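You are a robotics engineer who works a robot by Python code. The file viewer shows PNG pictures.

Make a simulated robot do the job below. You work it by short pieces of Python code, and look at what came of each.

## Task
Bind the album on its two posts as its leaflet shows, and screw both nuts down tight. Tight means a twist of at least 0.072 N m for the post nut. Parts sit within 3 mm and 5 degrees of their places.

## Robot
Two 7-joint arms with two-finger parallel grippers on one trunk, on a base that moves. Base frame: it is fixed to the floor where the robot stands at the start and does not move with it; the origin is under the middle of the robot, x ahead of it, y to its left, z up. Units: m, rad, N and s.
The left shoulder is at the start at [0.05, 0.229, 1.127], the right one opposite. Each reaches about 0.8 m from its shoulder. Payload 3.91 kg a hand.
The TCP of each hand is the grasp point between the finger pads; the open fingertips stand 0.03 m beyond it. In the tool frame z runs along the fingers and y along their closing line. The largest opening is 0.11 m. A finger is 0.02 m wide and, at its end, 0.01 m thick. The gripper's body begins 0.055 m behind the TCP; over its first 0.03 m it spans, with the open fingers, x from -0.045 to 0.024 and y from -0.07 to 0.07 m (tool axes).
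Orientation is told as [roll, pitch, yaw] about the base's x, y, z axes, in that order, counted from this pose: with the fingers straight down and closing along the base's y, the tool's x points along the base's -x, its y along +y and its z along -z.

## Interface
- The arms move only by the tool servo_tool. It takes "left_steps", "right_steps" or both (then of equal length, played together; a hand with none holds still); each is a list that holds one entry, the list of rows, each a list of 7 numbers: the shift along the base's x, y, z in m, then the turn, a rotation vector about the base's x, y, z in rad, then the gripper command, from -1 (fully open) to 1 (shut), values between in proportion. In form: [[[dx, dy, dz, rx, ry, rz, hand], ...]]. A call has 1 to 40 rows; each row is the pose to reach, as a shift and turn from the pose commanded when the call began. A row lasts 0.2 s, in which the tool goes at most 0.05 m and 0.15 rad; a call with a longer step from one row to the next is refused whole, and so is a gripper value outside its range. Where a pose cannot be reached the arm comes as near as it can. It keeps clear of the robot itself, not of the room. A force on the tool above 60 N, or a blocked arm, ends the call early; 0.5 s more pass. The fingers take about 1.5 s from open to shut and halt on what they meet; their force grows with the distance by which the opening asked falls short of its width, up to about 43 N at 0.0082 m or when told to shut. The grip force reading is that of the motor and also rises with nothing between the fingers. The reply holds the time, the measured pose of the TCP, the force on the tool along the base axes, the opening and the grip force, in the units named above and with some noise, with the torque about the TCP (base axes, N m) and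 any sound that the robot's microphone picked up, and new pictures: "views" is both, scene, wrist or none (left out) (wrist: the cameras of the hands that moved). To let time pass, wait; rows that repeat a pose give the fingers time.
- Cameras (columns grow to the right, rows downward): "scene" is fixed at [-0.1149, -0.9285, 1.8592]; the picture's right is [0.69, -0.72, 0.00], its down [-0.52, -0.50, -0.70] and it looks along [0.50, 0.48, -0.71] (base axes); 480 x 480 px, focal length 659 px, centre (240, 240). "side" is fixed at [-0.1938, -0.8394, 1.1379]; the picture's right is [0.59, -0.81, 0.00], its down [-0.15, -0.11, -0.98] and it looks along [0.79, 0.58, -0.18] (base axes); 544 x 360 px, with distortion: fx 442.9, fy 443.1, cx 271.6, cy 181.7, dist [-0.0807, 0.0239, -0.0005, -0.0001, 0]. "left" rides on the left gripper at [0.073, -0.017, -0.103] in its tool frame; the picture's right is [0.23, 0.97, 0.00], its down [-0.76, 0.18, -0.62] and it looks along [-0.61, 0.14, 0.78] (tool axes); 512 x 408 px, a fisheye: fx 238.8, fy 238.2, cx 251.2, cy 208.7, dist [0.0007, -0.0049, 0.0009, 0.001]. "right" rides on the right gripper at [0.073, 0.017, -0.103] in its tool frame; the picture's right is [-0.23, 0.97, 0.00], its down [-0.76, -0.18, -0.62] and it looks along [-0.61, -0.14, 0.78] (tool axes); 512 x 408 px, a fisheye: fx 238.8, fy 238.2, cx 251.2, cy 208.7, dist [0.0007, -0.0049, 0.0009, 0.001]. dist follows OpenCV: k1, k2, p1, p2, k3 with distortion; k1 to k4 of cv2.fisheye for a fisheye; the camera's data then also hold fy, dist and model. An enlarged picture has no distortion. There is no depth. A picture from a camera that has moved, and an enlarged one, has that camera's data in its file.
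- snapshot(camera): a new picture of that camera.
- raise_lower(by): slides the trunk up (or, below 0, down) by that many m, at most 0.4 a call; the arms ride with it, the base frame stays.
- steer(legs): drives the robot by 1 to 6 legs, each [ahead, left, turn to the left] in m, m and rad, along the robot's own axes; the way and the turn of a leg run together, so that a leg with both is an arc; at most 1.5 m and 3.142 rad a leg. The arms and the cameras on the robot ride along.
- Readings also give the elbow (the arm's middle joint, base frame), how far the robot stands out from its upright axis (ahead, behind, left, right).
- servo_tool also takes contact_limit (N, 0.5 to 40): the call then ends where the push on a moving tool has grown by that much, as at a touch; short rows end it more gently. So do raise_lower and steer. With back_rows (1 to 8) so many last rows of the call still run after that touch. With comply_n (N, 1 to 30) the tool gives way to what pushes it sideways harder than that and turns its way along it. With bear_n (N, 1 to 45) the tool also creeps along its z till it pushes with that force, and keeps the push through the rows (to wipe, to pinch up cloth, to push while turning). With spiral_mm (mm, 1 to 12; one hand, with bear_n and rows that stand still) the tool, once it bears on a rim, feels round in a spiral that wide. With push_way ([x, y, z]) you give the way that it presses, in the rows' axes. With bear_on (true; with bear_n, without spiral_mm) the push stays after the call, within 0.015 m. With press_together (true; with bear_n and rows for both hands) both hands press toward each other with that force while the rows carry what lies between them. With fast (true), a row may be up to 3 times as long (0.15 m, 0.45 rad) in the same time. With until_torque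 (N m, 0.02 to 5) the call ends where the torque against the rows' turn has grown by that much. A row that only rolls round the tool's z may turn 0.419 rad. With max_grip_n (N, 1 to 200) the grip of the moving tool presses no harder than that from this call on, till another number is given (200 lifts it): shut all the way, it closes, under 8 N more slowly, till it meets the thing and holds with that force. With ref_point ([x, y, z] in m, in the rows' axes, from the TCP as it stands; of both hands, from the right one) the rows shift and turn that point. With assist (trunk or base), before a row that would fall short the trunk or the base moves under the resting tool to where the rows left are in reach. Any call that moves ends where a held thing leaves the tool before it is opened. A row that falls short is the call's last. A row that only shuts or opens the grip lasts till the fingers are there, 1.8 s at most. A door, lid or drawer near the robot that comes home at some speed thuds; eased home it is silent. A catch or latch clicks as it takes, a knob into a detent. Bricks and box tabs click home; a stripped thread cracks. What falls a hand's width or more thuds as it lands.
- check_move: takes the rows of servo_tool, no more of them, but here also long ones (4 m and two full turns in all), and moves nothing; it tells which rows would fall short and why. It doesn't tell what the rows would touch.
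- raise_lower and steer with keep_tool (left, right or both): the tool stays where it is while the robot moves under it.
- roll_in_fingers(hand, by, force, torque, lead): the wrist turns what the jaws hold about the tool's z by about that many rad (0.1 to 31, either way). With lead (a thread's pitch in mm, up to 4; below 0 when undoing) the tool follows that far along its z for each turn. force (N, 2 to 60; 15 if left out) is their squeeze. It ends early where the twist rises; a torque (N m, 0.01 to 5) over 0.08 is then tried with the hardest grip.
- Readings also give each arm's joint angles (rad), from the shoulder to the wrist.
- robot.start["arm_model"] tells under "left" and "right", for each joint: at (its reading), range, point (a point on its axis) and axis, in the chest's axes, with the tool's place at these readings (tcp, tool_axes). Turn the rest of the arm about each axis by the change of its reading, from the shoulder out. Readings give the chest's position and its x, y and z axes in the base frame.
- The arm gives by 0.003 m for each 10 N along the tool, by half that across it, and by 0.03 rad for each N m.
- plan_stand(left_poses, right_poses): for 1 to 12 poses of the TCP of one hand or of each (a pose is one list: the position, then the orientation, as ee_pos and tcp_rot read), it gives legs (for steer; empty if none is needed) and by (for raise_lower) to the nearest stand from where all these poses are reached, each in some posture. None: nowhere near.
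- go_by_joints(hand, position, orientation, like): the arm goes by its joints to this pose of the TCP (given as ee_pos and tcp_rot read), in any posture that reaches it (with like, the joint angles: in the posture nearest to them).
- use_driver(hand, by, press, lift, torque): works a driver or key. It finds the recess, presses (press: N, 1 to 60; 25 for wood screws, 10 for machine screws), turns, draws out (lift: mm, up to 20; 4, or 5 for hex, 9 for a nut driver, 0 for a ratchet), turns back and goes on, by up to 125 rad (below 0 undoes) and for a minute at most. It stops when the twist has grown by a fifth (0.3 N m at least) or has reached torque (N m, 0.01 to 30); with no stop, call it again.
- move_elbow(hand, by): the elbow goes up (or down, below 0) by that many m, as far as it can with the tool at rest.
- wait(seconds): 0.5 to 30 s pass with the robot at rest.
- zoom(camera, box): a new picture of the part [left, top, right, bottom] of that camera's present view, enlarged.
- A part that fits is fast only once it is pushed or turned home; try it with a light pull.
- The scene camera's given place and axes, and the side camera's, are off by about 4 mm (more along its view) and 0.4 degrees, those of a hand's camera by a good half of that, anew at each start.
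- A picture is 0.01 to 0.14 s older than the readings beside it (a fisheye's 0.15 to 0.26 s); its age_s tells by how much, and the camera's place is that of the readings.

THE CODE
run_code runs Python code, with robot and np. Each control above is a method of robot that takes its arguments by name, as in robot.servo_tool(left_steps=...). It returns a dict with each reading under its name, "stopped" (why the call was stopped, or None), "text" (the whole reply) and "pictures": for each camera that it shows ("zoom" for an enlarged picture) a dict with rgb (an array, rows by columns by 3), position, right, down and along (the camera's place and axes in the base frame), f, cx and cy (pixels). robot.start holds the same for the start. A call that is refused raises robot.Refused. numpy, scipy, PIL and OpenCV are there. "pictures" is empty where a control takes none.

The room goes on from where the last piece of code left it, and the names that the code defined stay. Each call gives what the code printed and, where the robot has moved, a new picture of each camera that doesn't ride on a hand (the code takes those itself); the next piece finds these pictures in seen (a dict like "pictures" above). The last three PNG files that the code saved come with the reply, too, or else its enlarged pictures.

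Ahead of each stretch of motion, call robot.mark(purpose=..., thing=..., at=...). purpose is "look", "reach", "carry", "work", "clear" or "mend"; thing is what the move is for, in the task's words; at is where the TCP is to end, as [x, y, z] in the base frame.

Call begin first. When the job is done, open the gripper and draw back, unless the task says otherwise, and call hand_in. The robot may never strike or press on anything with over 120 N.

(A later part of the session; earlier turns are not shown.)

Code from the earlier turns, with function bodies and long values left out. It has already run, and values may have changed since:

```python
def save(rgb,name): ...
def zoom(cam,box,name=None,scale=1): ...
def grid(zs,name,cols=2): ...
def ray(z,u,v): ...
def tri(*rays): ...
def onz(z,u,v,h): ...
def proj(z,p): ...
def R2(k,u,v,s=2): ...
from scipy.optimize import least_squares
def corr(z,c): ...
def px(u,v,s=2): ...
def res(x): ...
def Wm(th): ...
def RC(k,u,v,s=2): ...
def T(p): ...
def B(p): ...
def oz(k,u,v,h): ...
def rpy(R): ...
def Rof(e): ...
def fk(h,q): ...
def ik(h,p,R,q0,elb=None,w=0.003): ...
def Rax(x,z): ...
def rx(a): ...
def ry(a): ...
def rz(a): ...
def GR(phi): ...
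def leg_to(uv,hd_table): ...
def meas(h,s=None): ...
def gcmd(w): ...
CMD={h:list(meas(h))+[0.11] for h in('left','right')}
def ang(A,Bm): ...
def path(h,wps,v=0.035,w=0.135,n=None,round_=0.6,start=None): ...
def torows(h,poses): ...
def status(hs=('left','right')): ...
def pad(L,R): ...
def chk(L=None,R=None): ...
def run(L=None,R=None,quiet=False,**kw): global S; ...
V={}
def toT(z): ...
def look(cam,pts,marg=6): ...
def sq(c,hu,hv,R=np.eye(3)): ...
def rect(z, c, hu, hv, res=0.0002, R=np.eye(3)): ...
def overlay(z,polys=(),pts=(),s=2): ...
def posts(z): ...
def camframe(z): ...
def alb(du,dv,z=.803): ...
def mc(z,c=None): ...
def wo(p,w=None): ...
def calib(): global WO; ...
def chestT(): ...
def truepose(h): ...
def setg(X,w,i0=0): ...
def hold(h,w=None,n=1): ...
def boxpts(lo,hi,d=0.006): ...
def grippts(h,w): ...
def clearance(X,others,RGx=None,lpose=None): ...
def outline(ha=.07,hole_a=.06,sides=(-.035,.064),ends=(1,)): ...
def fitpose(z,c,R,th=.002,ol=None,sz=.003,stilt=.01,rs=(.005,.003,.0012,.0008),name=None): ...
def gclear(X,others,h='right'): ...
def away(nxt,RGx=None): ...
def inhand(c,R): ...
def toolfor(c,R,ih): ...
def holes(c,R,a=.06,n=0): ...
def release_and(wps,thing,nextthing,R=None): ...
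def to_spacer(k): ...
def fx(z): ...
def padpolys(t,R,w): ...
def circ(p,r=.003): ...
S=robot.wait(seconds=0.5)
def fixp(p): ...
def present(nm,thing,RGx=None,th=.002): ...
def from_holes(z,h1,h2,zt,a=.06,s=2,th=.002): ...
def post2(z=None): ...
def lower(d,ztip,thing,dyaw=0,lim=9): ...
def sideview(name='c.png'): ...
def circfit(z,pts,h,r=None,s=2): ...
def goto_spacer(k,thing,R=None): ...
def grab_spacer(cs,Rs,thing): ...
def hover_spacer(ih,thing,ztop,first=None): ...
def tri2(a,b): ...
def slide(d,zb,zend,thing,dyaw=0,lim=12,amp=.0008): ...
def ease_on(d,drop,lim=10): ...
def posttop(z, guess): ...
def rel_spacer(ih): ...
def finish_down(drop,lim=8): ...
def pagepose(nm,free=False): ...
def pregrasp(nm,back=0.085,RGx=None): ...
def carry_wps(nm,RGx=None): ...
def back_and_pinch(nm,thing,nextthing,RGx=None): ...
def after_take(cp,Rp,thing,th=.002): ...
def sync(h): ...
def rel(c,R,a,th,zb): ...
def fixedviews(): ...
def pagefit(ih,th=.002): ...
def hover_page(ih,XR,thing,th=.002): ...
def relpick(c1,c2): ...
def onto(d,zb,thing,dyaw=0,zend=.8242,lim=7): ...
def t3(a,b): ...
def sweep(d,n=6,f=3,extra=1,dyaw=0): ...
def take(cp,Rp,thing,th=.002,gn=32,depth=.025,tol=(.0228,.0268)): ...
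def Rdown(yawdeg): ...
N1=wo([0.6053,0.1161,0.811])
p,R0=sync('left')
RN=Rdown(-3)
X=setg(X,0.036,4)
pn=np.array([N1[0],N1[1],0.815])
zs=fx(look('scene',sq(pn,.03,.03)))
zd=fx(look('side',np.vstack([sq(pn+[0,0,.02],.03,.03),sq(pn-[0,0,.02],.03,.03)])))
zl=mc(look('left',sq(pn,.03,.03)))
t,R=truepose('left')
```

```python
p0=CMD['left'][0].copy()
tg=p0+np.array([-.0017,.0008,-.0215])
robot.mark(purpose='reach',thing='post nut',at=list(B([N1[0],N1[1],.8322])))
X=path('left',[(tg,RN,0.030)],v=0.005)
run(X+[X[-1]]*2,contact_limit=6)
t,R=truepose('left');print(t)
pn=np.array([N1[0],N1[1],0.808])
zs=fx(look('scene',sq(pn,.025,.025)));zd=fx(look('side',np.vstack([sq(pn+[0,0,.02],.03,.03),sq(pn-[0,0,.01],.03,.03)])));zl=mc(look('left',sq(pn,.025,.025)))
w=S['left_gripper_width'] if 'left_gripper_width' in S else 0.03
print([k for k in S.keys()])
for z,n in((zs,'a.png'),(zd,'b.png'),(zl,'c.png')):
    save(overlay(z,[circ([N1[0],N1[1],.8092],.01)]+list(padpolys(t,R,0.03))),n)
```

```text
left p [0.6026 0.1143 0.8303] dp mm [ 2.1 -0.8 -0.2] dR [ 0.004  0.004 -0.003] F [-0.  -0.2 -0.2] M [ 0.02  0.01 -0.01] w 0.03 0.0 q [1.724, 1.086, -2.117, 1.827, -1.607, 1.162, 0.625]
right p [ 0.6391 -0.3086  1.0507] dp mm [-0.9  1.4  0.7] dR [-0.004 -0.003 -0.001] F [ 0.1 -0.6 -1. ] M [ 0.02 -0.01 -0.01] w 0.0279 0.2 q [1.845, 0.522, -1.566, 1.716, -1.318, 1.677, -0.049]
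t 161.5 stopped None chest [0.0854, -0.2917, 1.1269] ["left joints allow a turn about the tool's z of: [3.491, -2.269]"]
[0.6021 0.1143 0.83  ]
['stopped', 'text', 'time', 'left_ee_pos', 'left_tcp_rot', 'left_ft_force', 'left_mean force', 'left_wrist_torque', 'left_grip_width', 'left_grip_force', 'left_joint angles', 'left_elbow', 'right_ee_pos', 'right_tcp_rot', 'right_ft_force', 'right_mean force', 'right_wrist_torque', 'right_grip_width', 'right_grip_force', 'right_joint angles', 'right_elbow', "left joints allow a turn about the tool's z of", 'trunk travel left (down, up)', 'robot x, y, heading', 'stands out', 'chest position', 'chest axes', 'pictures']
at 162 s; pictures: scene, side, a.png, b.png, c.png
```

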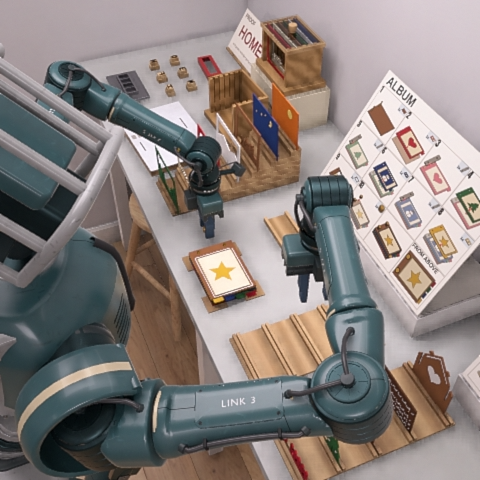

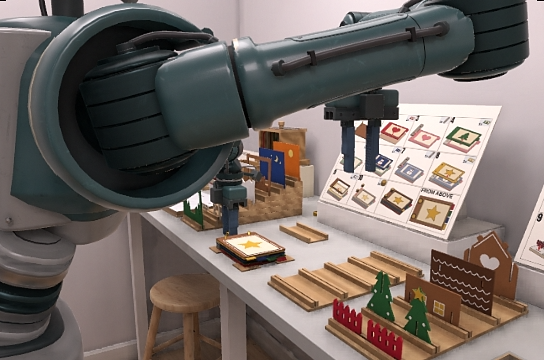

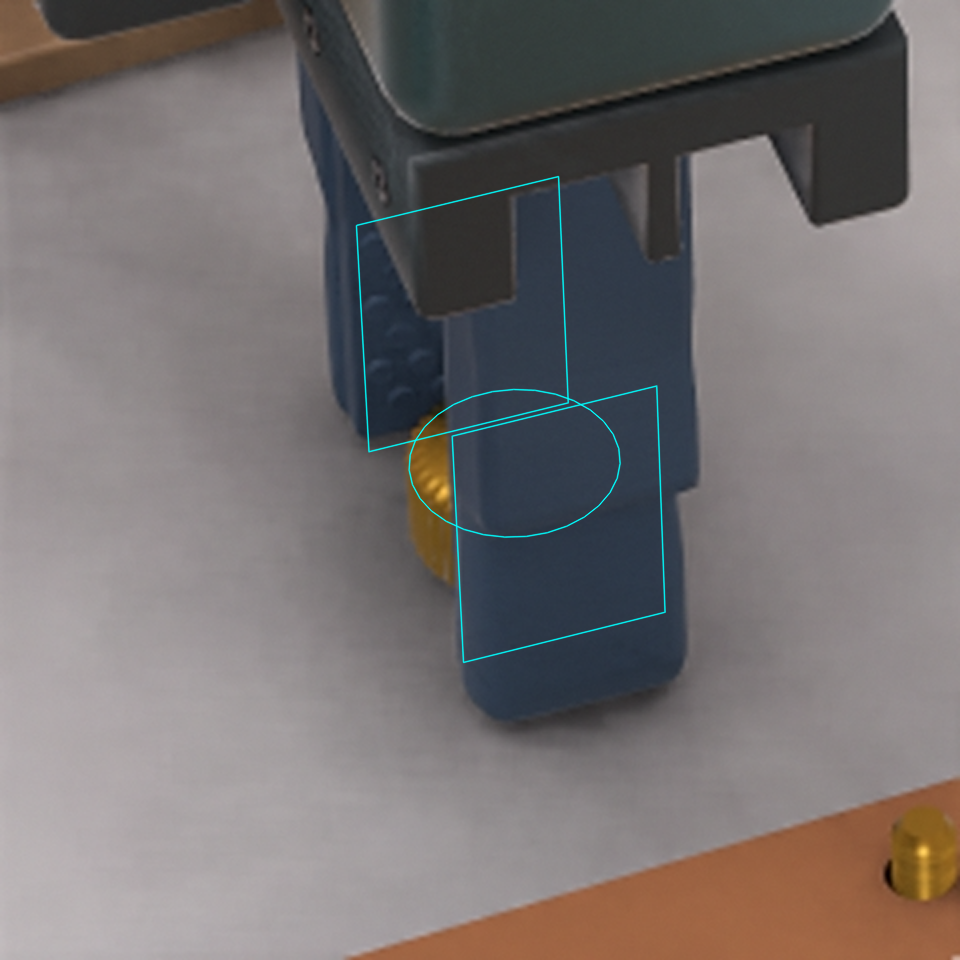

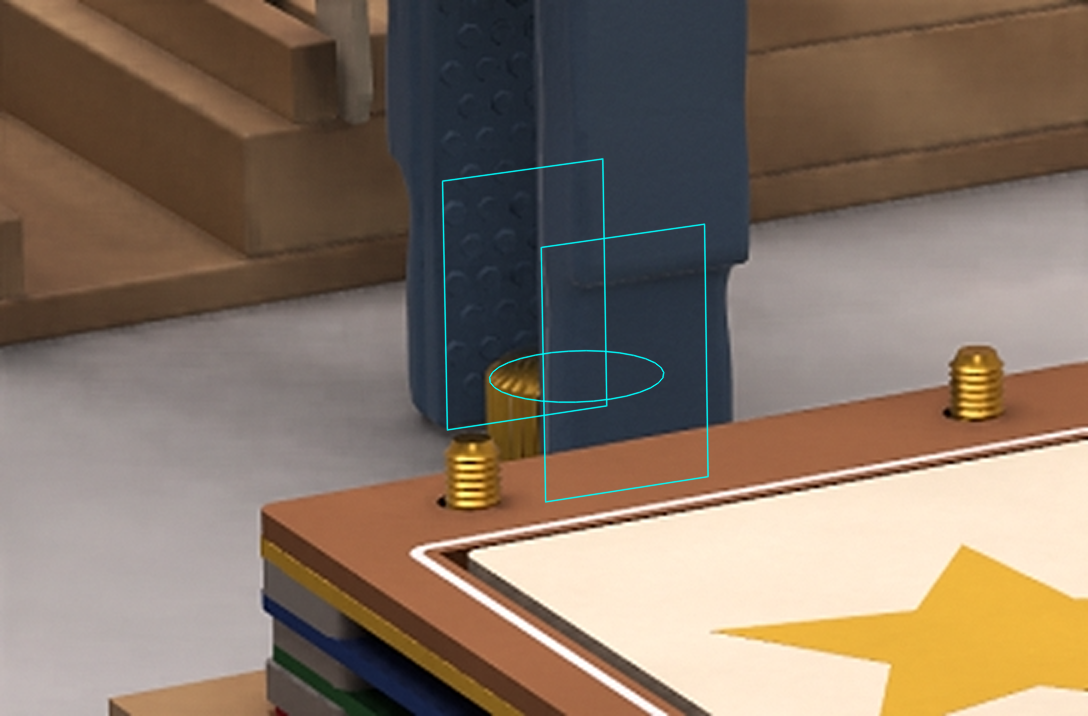

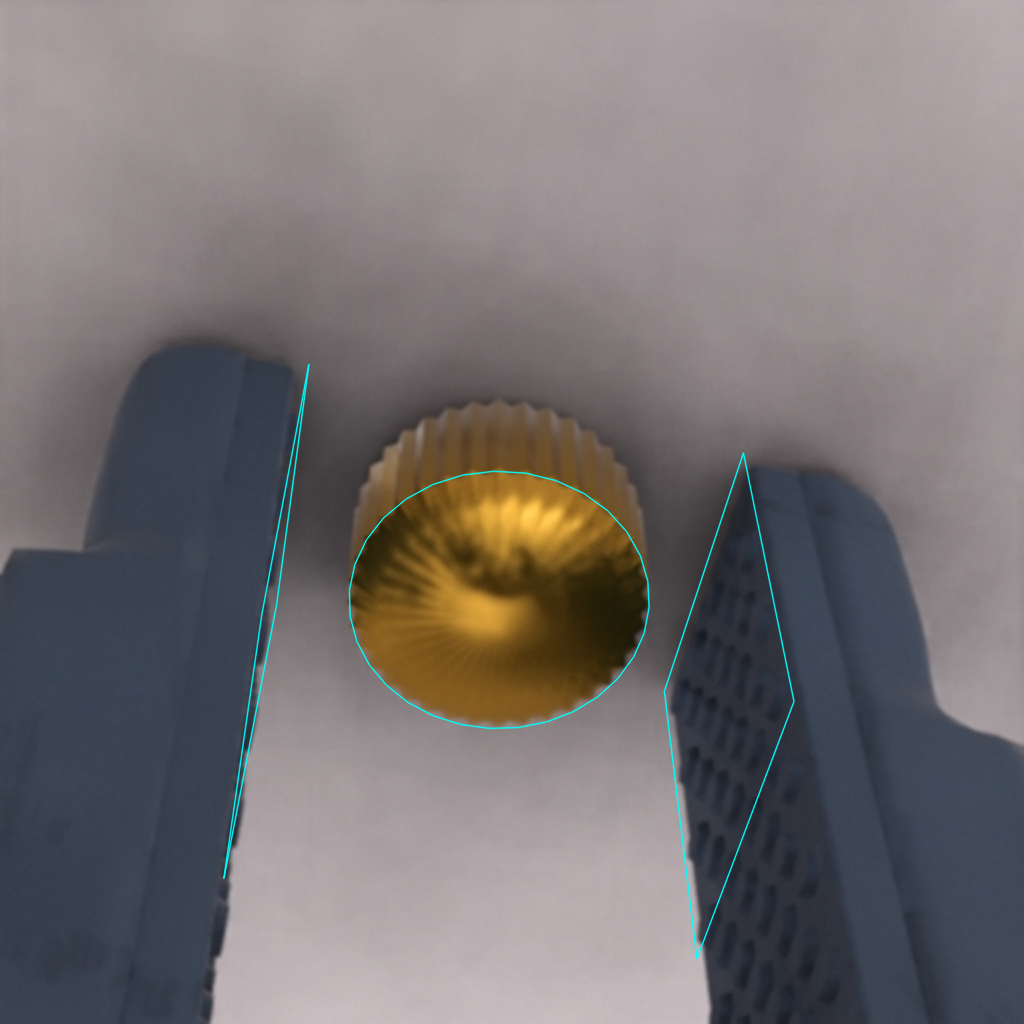

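```python
p0=CMD['left'][0].copy()
p1=p0+[0,0,.002]
run([(p1,RN,0.027),(p1,RN,0.0),(p1,RN,0.0),(p1,RN,0.0)],max_grip_n=18)
t,R=truepose('left');print(t)
zl=mc(look('left',sq(pn,.025,.025)));zd=fx(look('side',np.vstack([sq(pn+[0,0,.02],.03,.03),sq(pn-[0,0,.01],.03,.03)])))
for z,n in((zd,'b.png'),(zl,'c.png')):
    save(overlay(z,[circ([N1[0],N1[1],.8092],.01)]+list(padpolys(t,R,0.02))),n)
```

```text
left p [0.6028 0.1146 0.8322] dp mm [ 2.3 -0.5 -0.3] dR [ 0.003  0.005 -0.003] F [-0.3 -0.1  3.1] M [-0.01  0.06  0.03] w 0.0183 16.1 q [1.728, 1.089, -2.112, 1.827, -1.6, 1.168, 0.618]
right p [ 0.6389 -0.3087  1.0507] dp mm [-1.1  1.3  0.7] dR [-0.004 -0.003 -0.001] F [ 0.1 -0.7  0.9] M [-0.    0.03 -0.03] w 0.0279 0.2 q [1.845, 0.522, -1.566, 1.716, -1.318, 1.677, -0.049]
t 163.0 stopped None chest [0.0853, -0.2917, 1.1269] ["left joints allow a turn about the tool's z of: [3.491, -2.269]"]
[0.6021 0.1143 0.832 ]
at 163 s; pictures: scene, side, b.png, c.png
```

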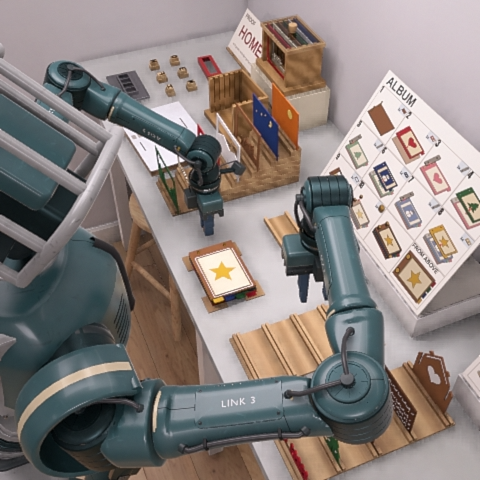

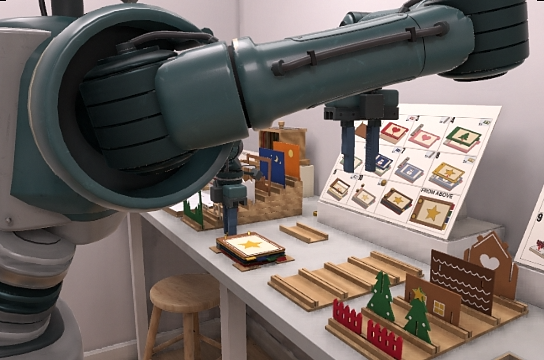

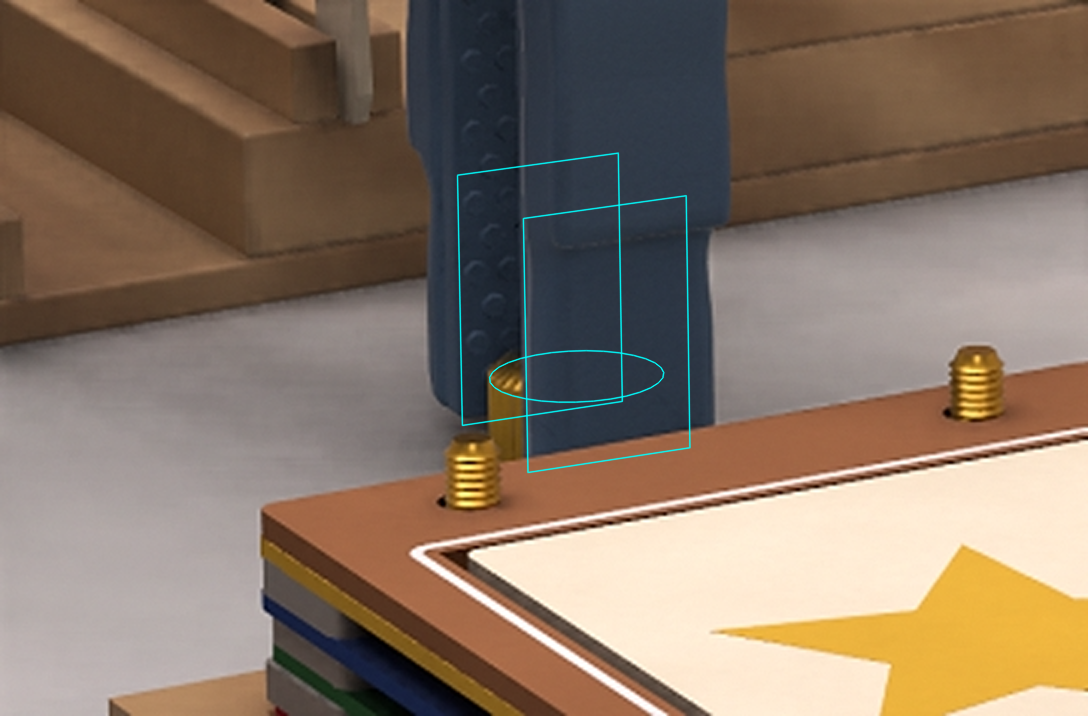

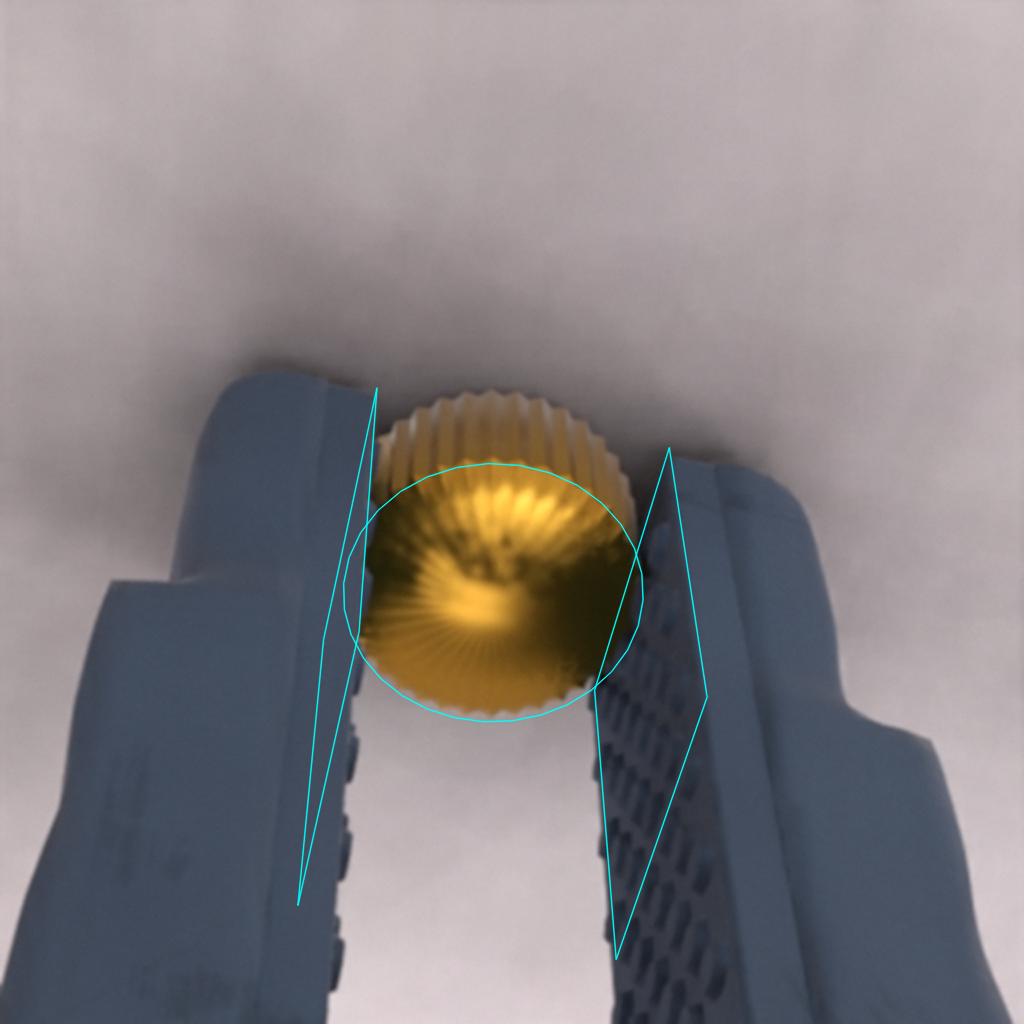

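```python
sync('left');p0=CMD['left'][0].copy();print(p0)
P1=np.array([0.5527,0.0351,0.8317]);P2=np.array([0.6127,0.0351,0.8317])
dzn=0.8321-0.7992  # TCP above nut bottom
tg=np.array([P1[0],P1[1],P1[2]+dzn+0.005])
RS=Rdown(69)
X=path('left',[(p0+[0,0,.03],Rdown(0),0.0),(p0+[-.008,-.012,.055],Rdown(12),0.0),(tg+[0,0,.018],RS,0.0),(tg,RS,0.0,.3)],v=0.025)
X=X+[X[-1]]*2
if 'every row' in chk(X):
    robot.mark(purpose='carry',thing='post nut',at=list(B(tg-[0,0,.006])))
    run(X)
    print(truepose('left')[0])
    def nutviews(P,h='left'):
        V['fs']=fx(look('scene',sq(P,.02,.012)));V['fd']=fx(look('side',np.vstack([sq(P+[0,0,.014],.02,.012),sq(P-[0,0,.008],.02,.012)])))
        save(overlay(V['fs']),'b.png');save(overlay(V['fd']),'c.png')
        V['h']=mc(look(h,sq(P+[0,0,.005],.018,.018)));save(overlay(V['h']),'a.png')
    nutviews(P1)
```

```text
[0.6024 0.1145 0.8321]
check: 17 every row is in reach
left p [0.5525 0.0354 0.8716] dp mm [-0.2  0.3  2. ] dR [ 0.002 -0.004  0.005] F [-0.6 -0.9 -0.5] M [ 0.05  0.01 -0.01] w 0.0183 16.9 q [1.817, 1.051, -2.094, 2.133, -1.637, 1.246, 2.222]
right p [ 0.6392 -0.3086  1.0505] dp mm [-0.8  1.4  0.5] dR [-0.004 -0.003 -0.001] F [-0.1 -0.4 -0.6] M [0.03 0.05 0.01] w 0.0279 0.1 q [1.845, 0.522, -1.566, 1.716, -1.318, 1.677, -0.051]
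t 166.5 stopped None chest [0.0854, -0.2917, 1.1265] ["left joints allow a turn about the tool's z of: [5.236, -0.698]"]
[0.5522 0.0354 0.8713]
at 167 s; pictures: scene, side, b.png, c.png, a.png
```

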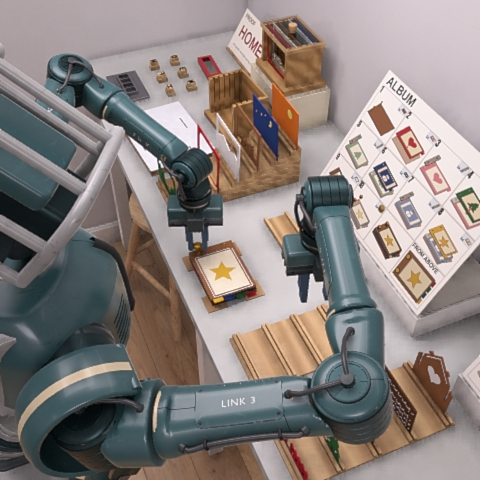

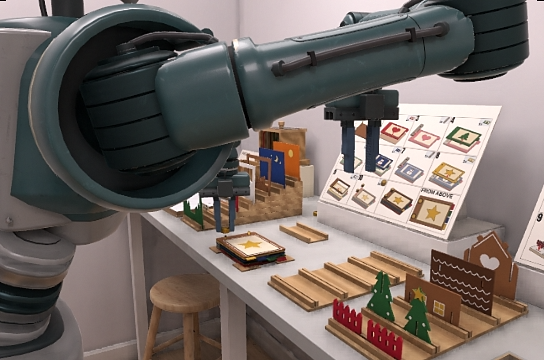

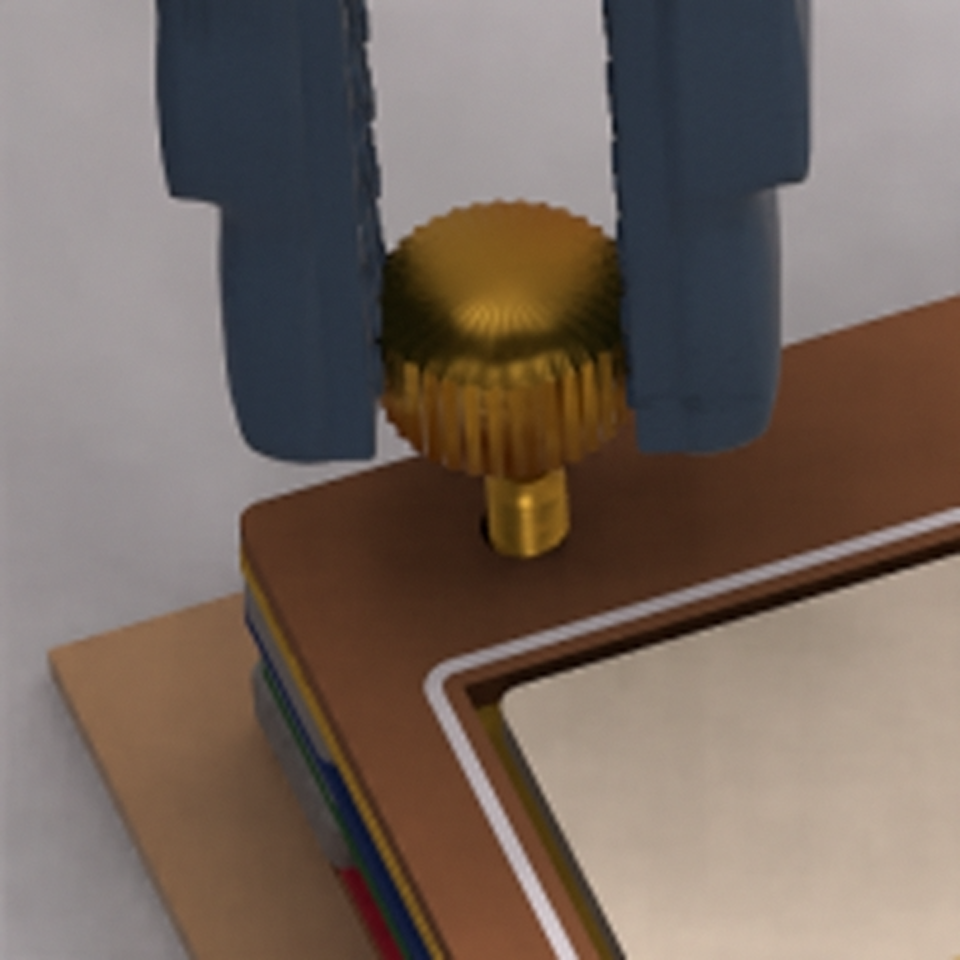

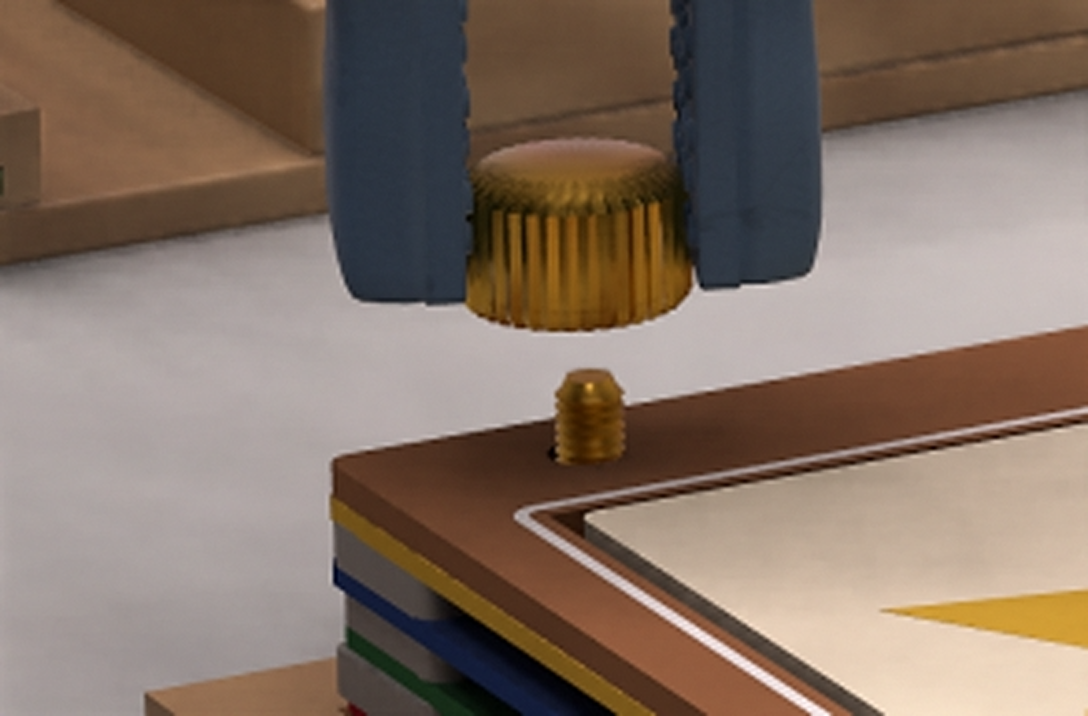

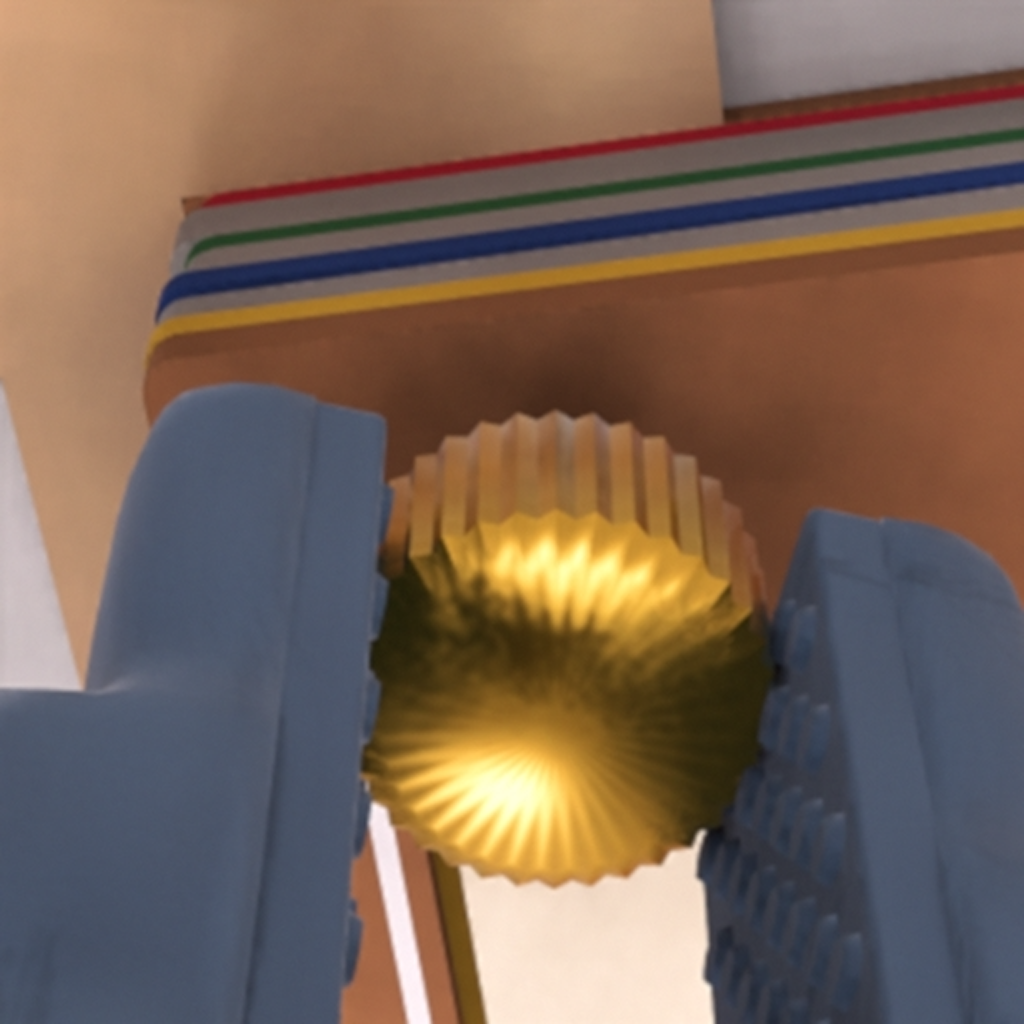

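```python
def fitc(obs,p0):
    # obs: (z,(x,y) px at s=2, dz, r)
    def f(p):
        out=[]
        for z,q,dz,r in obs:
            a=np.linspace(0,2*np.pi,1440);c=p+np.stack([r*np.cos(a),r*np.sin(a),dz+0*a],1)
            uv=proj(z,c);d=np.linalg.norm(uv-px(*q),axis=1);i=d.argmin()
            tv=uv[(i+1)%1439]-uv[(i-1)%1439];n=np.array([tv[1],-tv[0]]);n/=np.linalg.norm(n)
            out.append((px(*q)-uv[i])@n)
        return out
    s=least_squares(f,np.array(p0,float),diff_step=1e-4);return s.x,np.round(s.fun,1)
fs,fd=V['fs'],V['fd']
nb,e=fitc([(fs,(515,483),0,.01),(fs,(420,453),0,.01),(fs,(600,450),0,.01),(fs,(503,199),.01,.01),(fs,(420,231),.01,.01),(fs,(590,226),.01,.01),
 (fd,(582,331),0,.01),(fd,(466,298),0,.01),(fd,(692,290),0,.01)],[.5525,.035,.838]);print(nb,e)
pp,e=fitc([(fs,(528,558),-.0071,.003),(fs,(488,528),-.0071,.003),(fs,(569,524),-.0071,.003),(fd,(590,465),-.0071,.003),(fd,(555,455),-.0071,.003),(fd,(626,452),-.0071,.003),(fd,(589,369),0,.002)],P1);print(pp,e)
print((nb-pp)*1e3)
save(overlay(fs,[circ(nb,.01),circ(nb+[0,0,.01],.01),circ(pp-[0,0,.0071],.003)]),'b.png');save(overlay(fd,[circ(nb,.01),circ(nb+[0,0,.01],.01),circ(pp,.002),circ(pp-[0,0,.0071],.003)]+list(padpolys(*truepose('left'),.02))),'c.png')
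```

```text
[0.5529 0.0373 0.8376] [-0.5  1.8  2.3 -1.1  1.6  2.9  1.   1.6  0.3]
[0.5526 0.035  0.8314] [-0.2 -0.9 -0.6  0.1 -0.2 -0.5  0.3]
[0.259  2.3896 6.2097]
at 167 s; pictures: b.png, c.png
```

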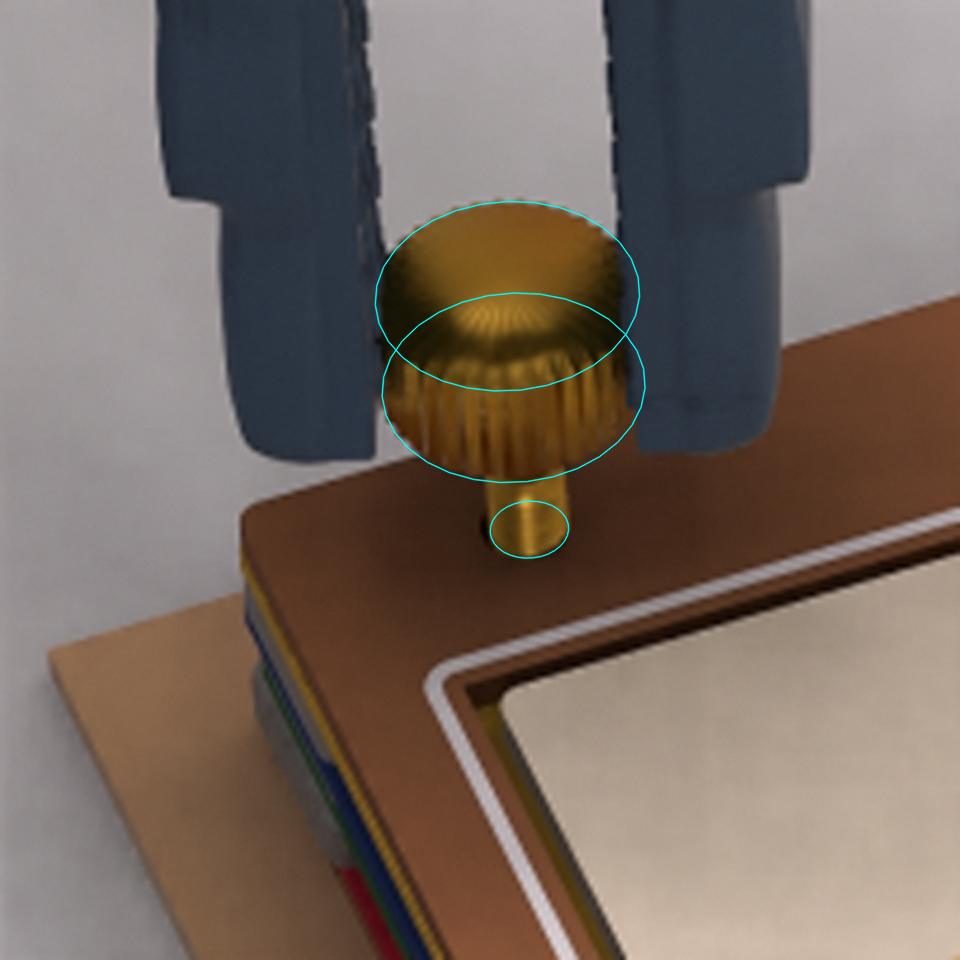

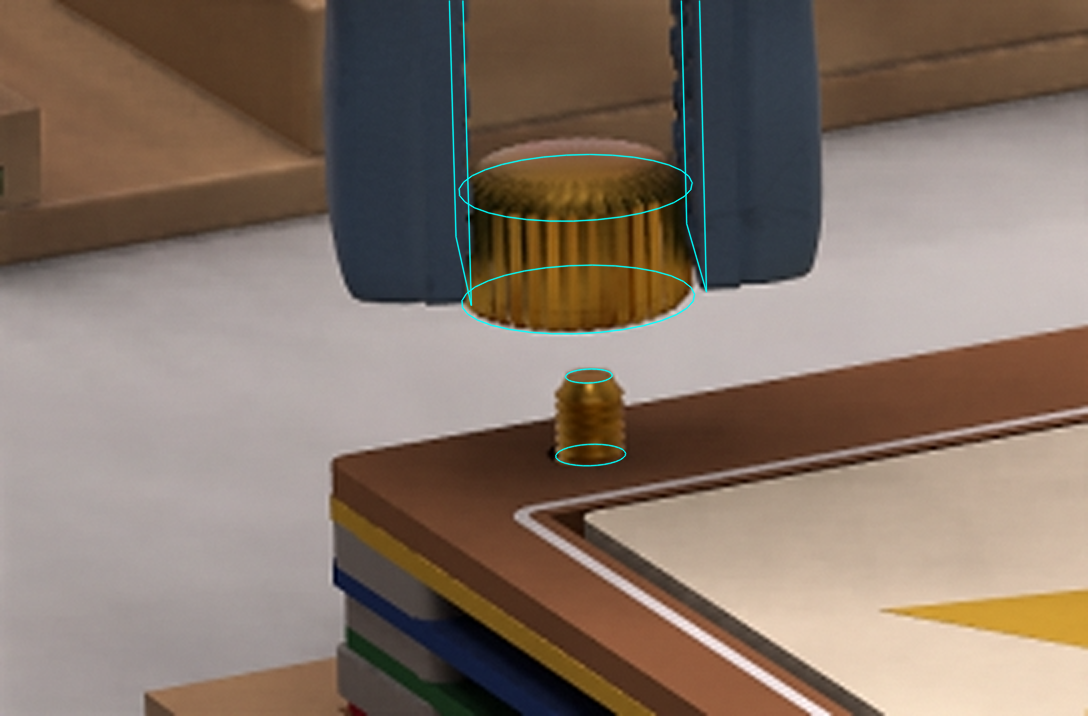

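```python
for r in(.0098,.01):
    nb2,e=fitc([(fs,(515,482),0,r),(fs,(420,453),0,r),(fs,(600,450),0,r),(fd,(582,330.5),0,r),(fd,(466,298),0,r),(fd,(692,290),0,r)],[.5525,.035,.838]);print(r,(nb2-pp)*1e3,e)
z=mc(look('left',np.vstack([sq(P1+[0,0,.012],.014,.014),sq(P2,.008,.008)])));V['h2']=z
t,R=truepose('left');print(t, t+R[:,2]*.0329)
save(overlay(z,[circ(nb,.01),circ(nb+[0,0,.01],.01),circ(pp+[.06,0,0],.002),circ(pp+[.06,0,-.0071],.003)]),'a.png')
z2=mc(look('left',sq(P2,.008,.008)));save(overlay(z2,[circ(pp+[.06,0,0],.002),circ(pp+[.06,0,-.0071],.003)]),'b.png')
save(overlay(V['h'],[circ(nb,.01),circ(nb+[0,0,.01],.01)]),'c.png')
```

```text
0.0098 [0.2689 2.2444 6.3949] [-1.2  0.3  1.3  0.1  0.6 -0. ]
0.01 [0.451  2.6932 6.1467] [-1.4  0.3  1.4  1.   1.5  0.7]
[0.5522 0.0354 0.8713] [0.5523 0.0355 0.8384]
at 167 s; pictures: a.png, b.png, c.png
```

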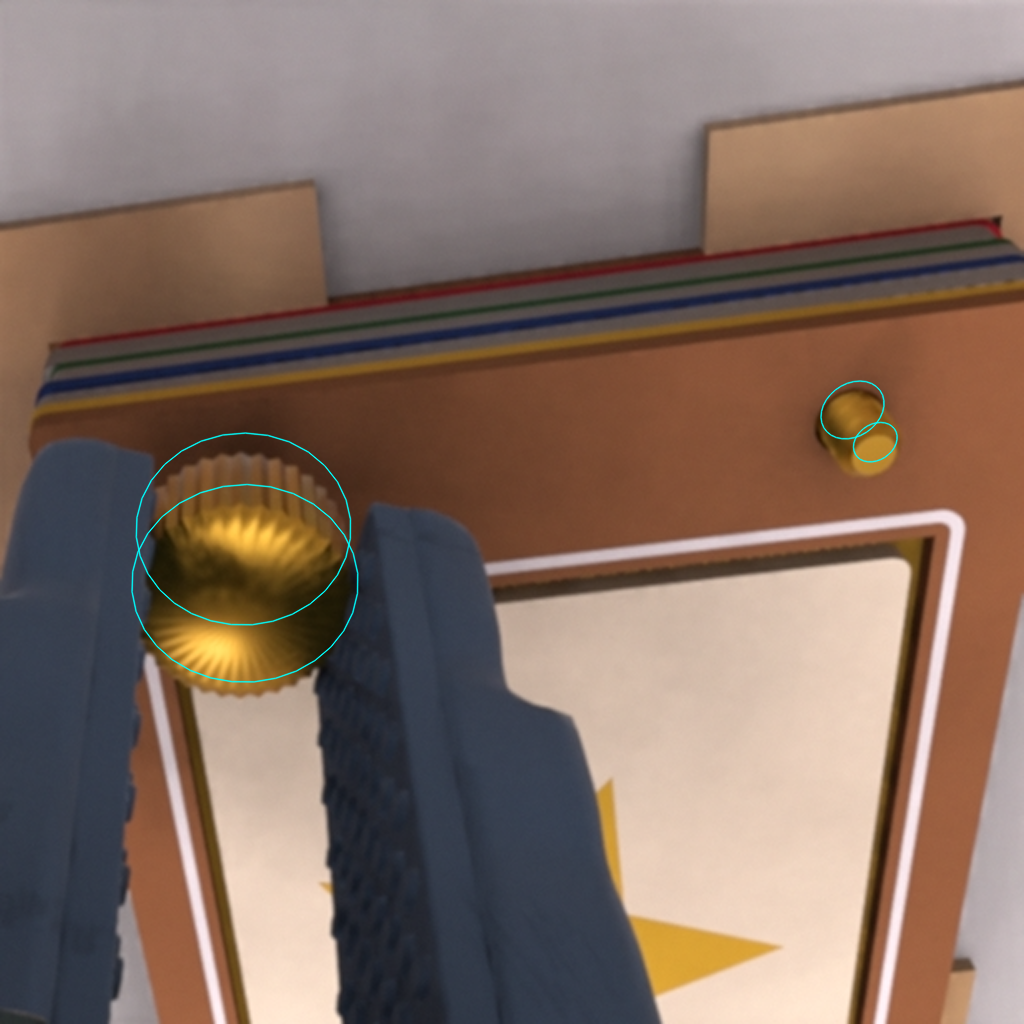

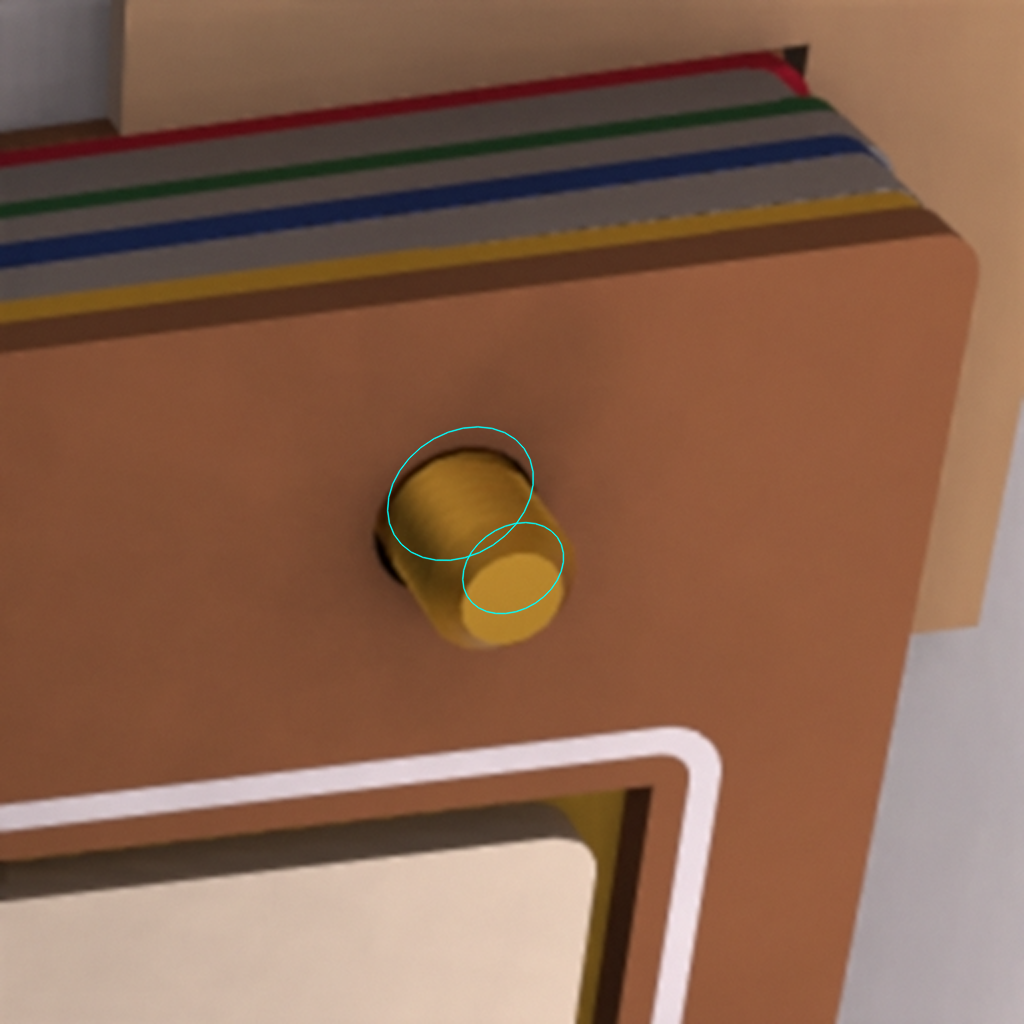

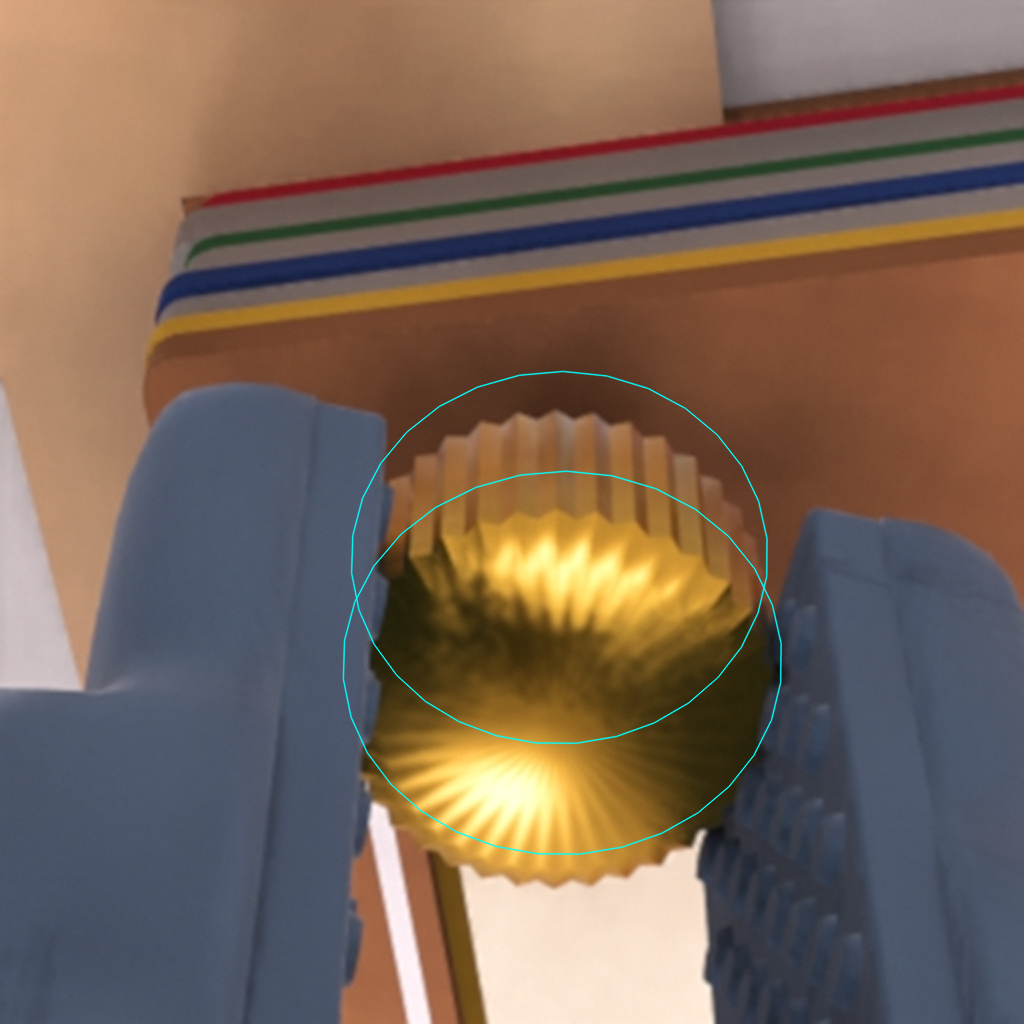

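```python
p0=CMD['left'][0].copy();z0=S['left_ee_pos'][2]
d=np.array([-.0002,-.002,0])
X=[(p0+d*min(1,(i+1)/2)-[0,0,dz],RS,0.0) for i,dz in enumerate([.0005,.0015,.003,.004,.005,.006,.007,.0078,.0086])]
run(X,contact_limit=2.5)
print('down',z0-S['left_ee_pos'][2],truepose('left')[0]);print(S['text'][:400])
nutviews(P1)
```

```text
left p [0.5525 0.0321 0.8637] dp mm [-0.  -1.   2.7] dR [ 0.002 -0.006  0.006] F [ 1.7 -0.8  1.5] M [-0.02 -0.02 -0.03] w 0.0181 15.5 q [1.792, 1.038, -2.1, 2.126, -1.66, 1.225, 2.234]
right p [ 0.6392 -0.3086  1.0506] dp mm [-0.8  1.4  0.6] dR [-0.004 -0.003 -0.001] F [ 0.7 -0.9  0.9] M [-0.01  0.03  0.  ] w 0.0279 0.1 q [1.845, 0.522, -1.566, 1.716, -1.318, 1.677, -0.051]
t 168.5 stopped None chest [0.0854, -0.2917, 1.1265] ["left joints allow a turn about the tool's z of: [5.236, -0.698]"]
down 0.007900000000000018 [0.5529 0.0325 0.8626]
time: 168.5
left_ee_pos: [0.521, -0.1866, 0.8637]
left_tcp_rot: [0.005, 0.004, -2.333]
left_ft_force: [1.2, -1.4, 1.5]
left_wrist_torque: [-0.03, -0.01, -0.03]
left_grip_width: 0.0181
left_grip_force: 15.5
left_joint angles: [1.792, 1.038, -2.1, 2.126, -1.66, 1.225, 2.234]
left_elbow: [0.4574, 0.0899, 1.1538]
right_ee_pos: [0.4675, -0.5341, 1.0506]
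right_tcp_rot: [0.004, -0.003, -2.236]
right_ft_f
at 169 s; pictures: scene, side, b.png, c.png, a.png
```

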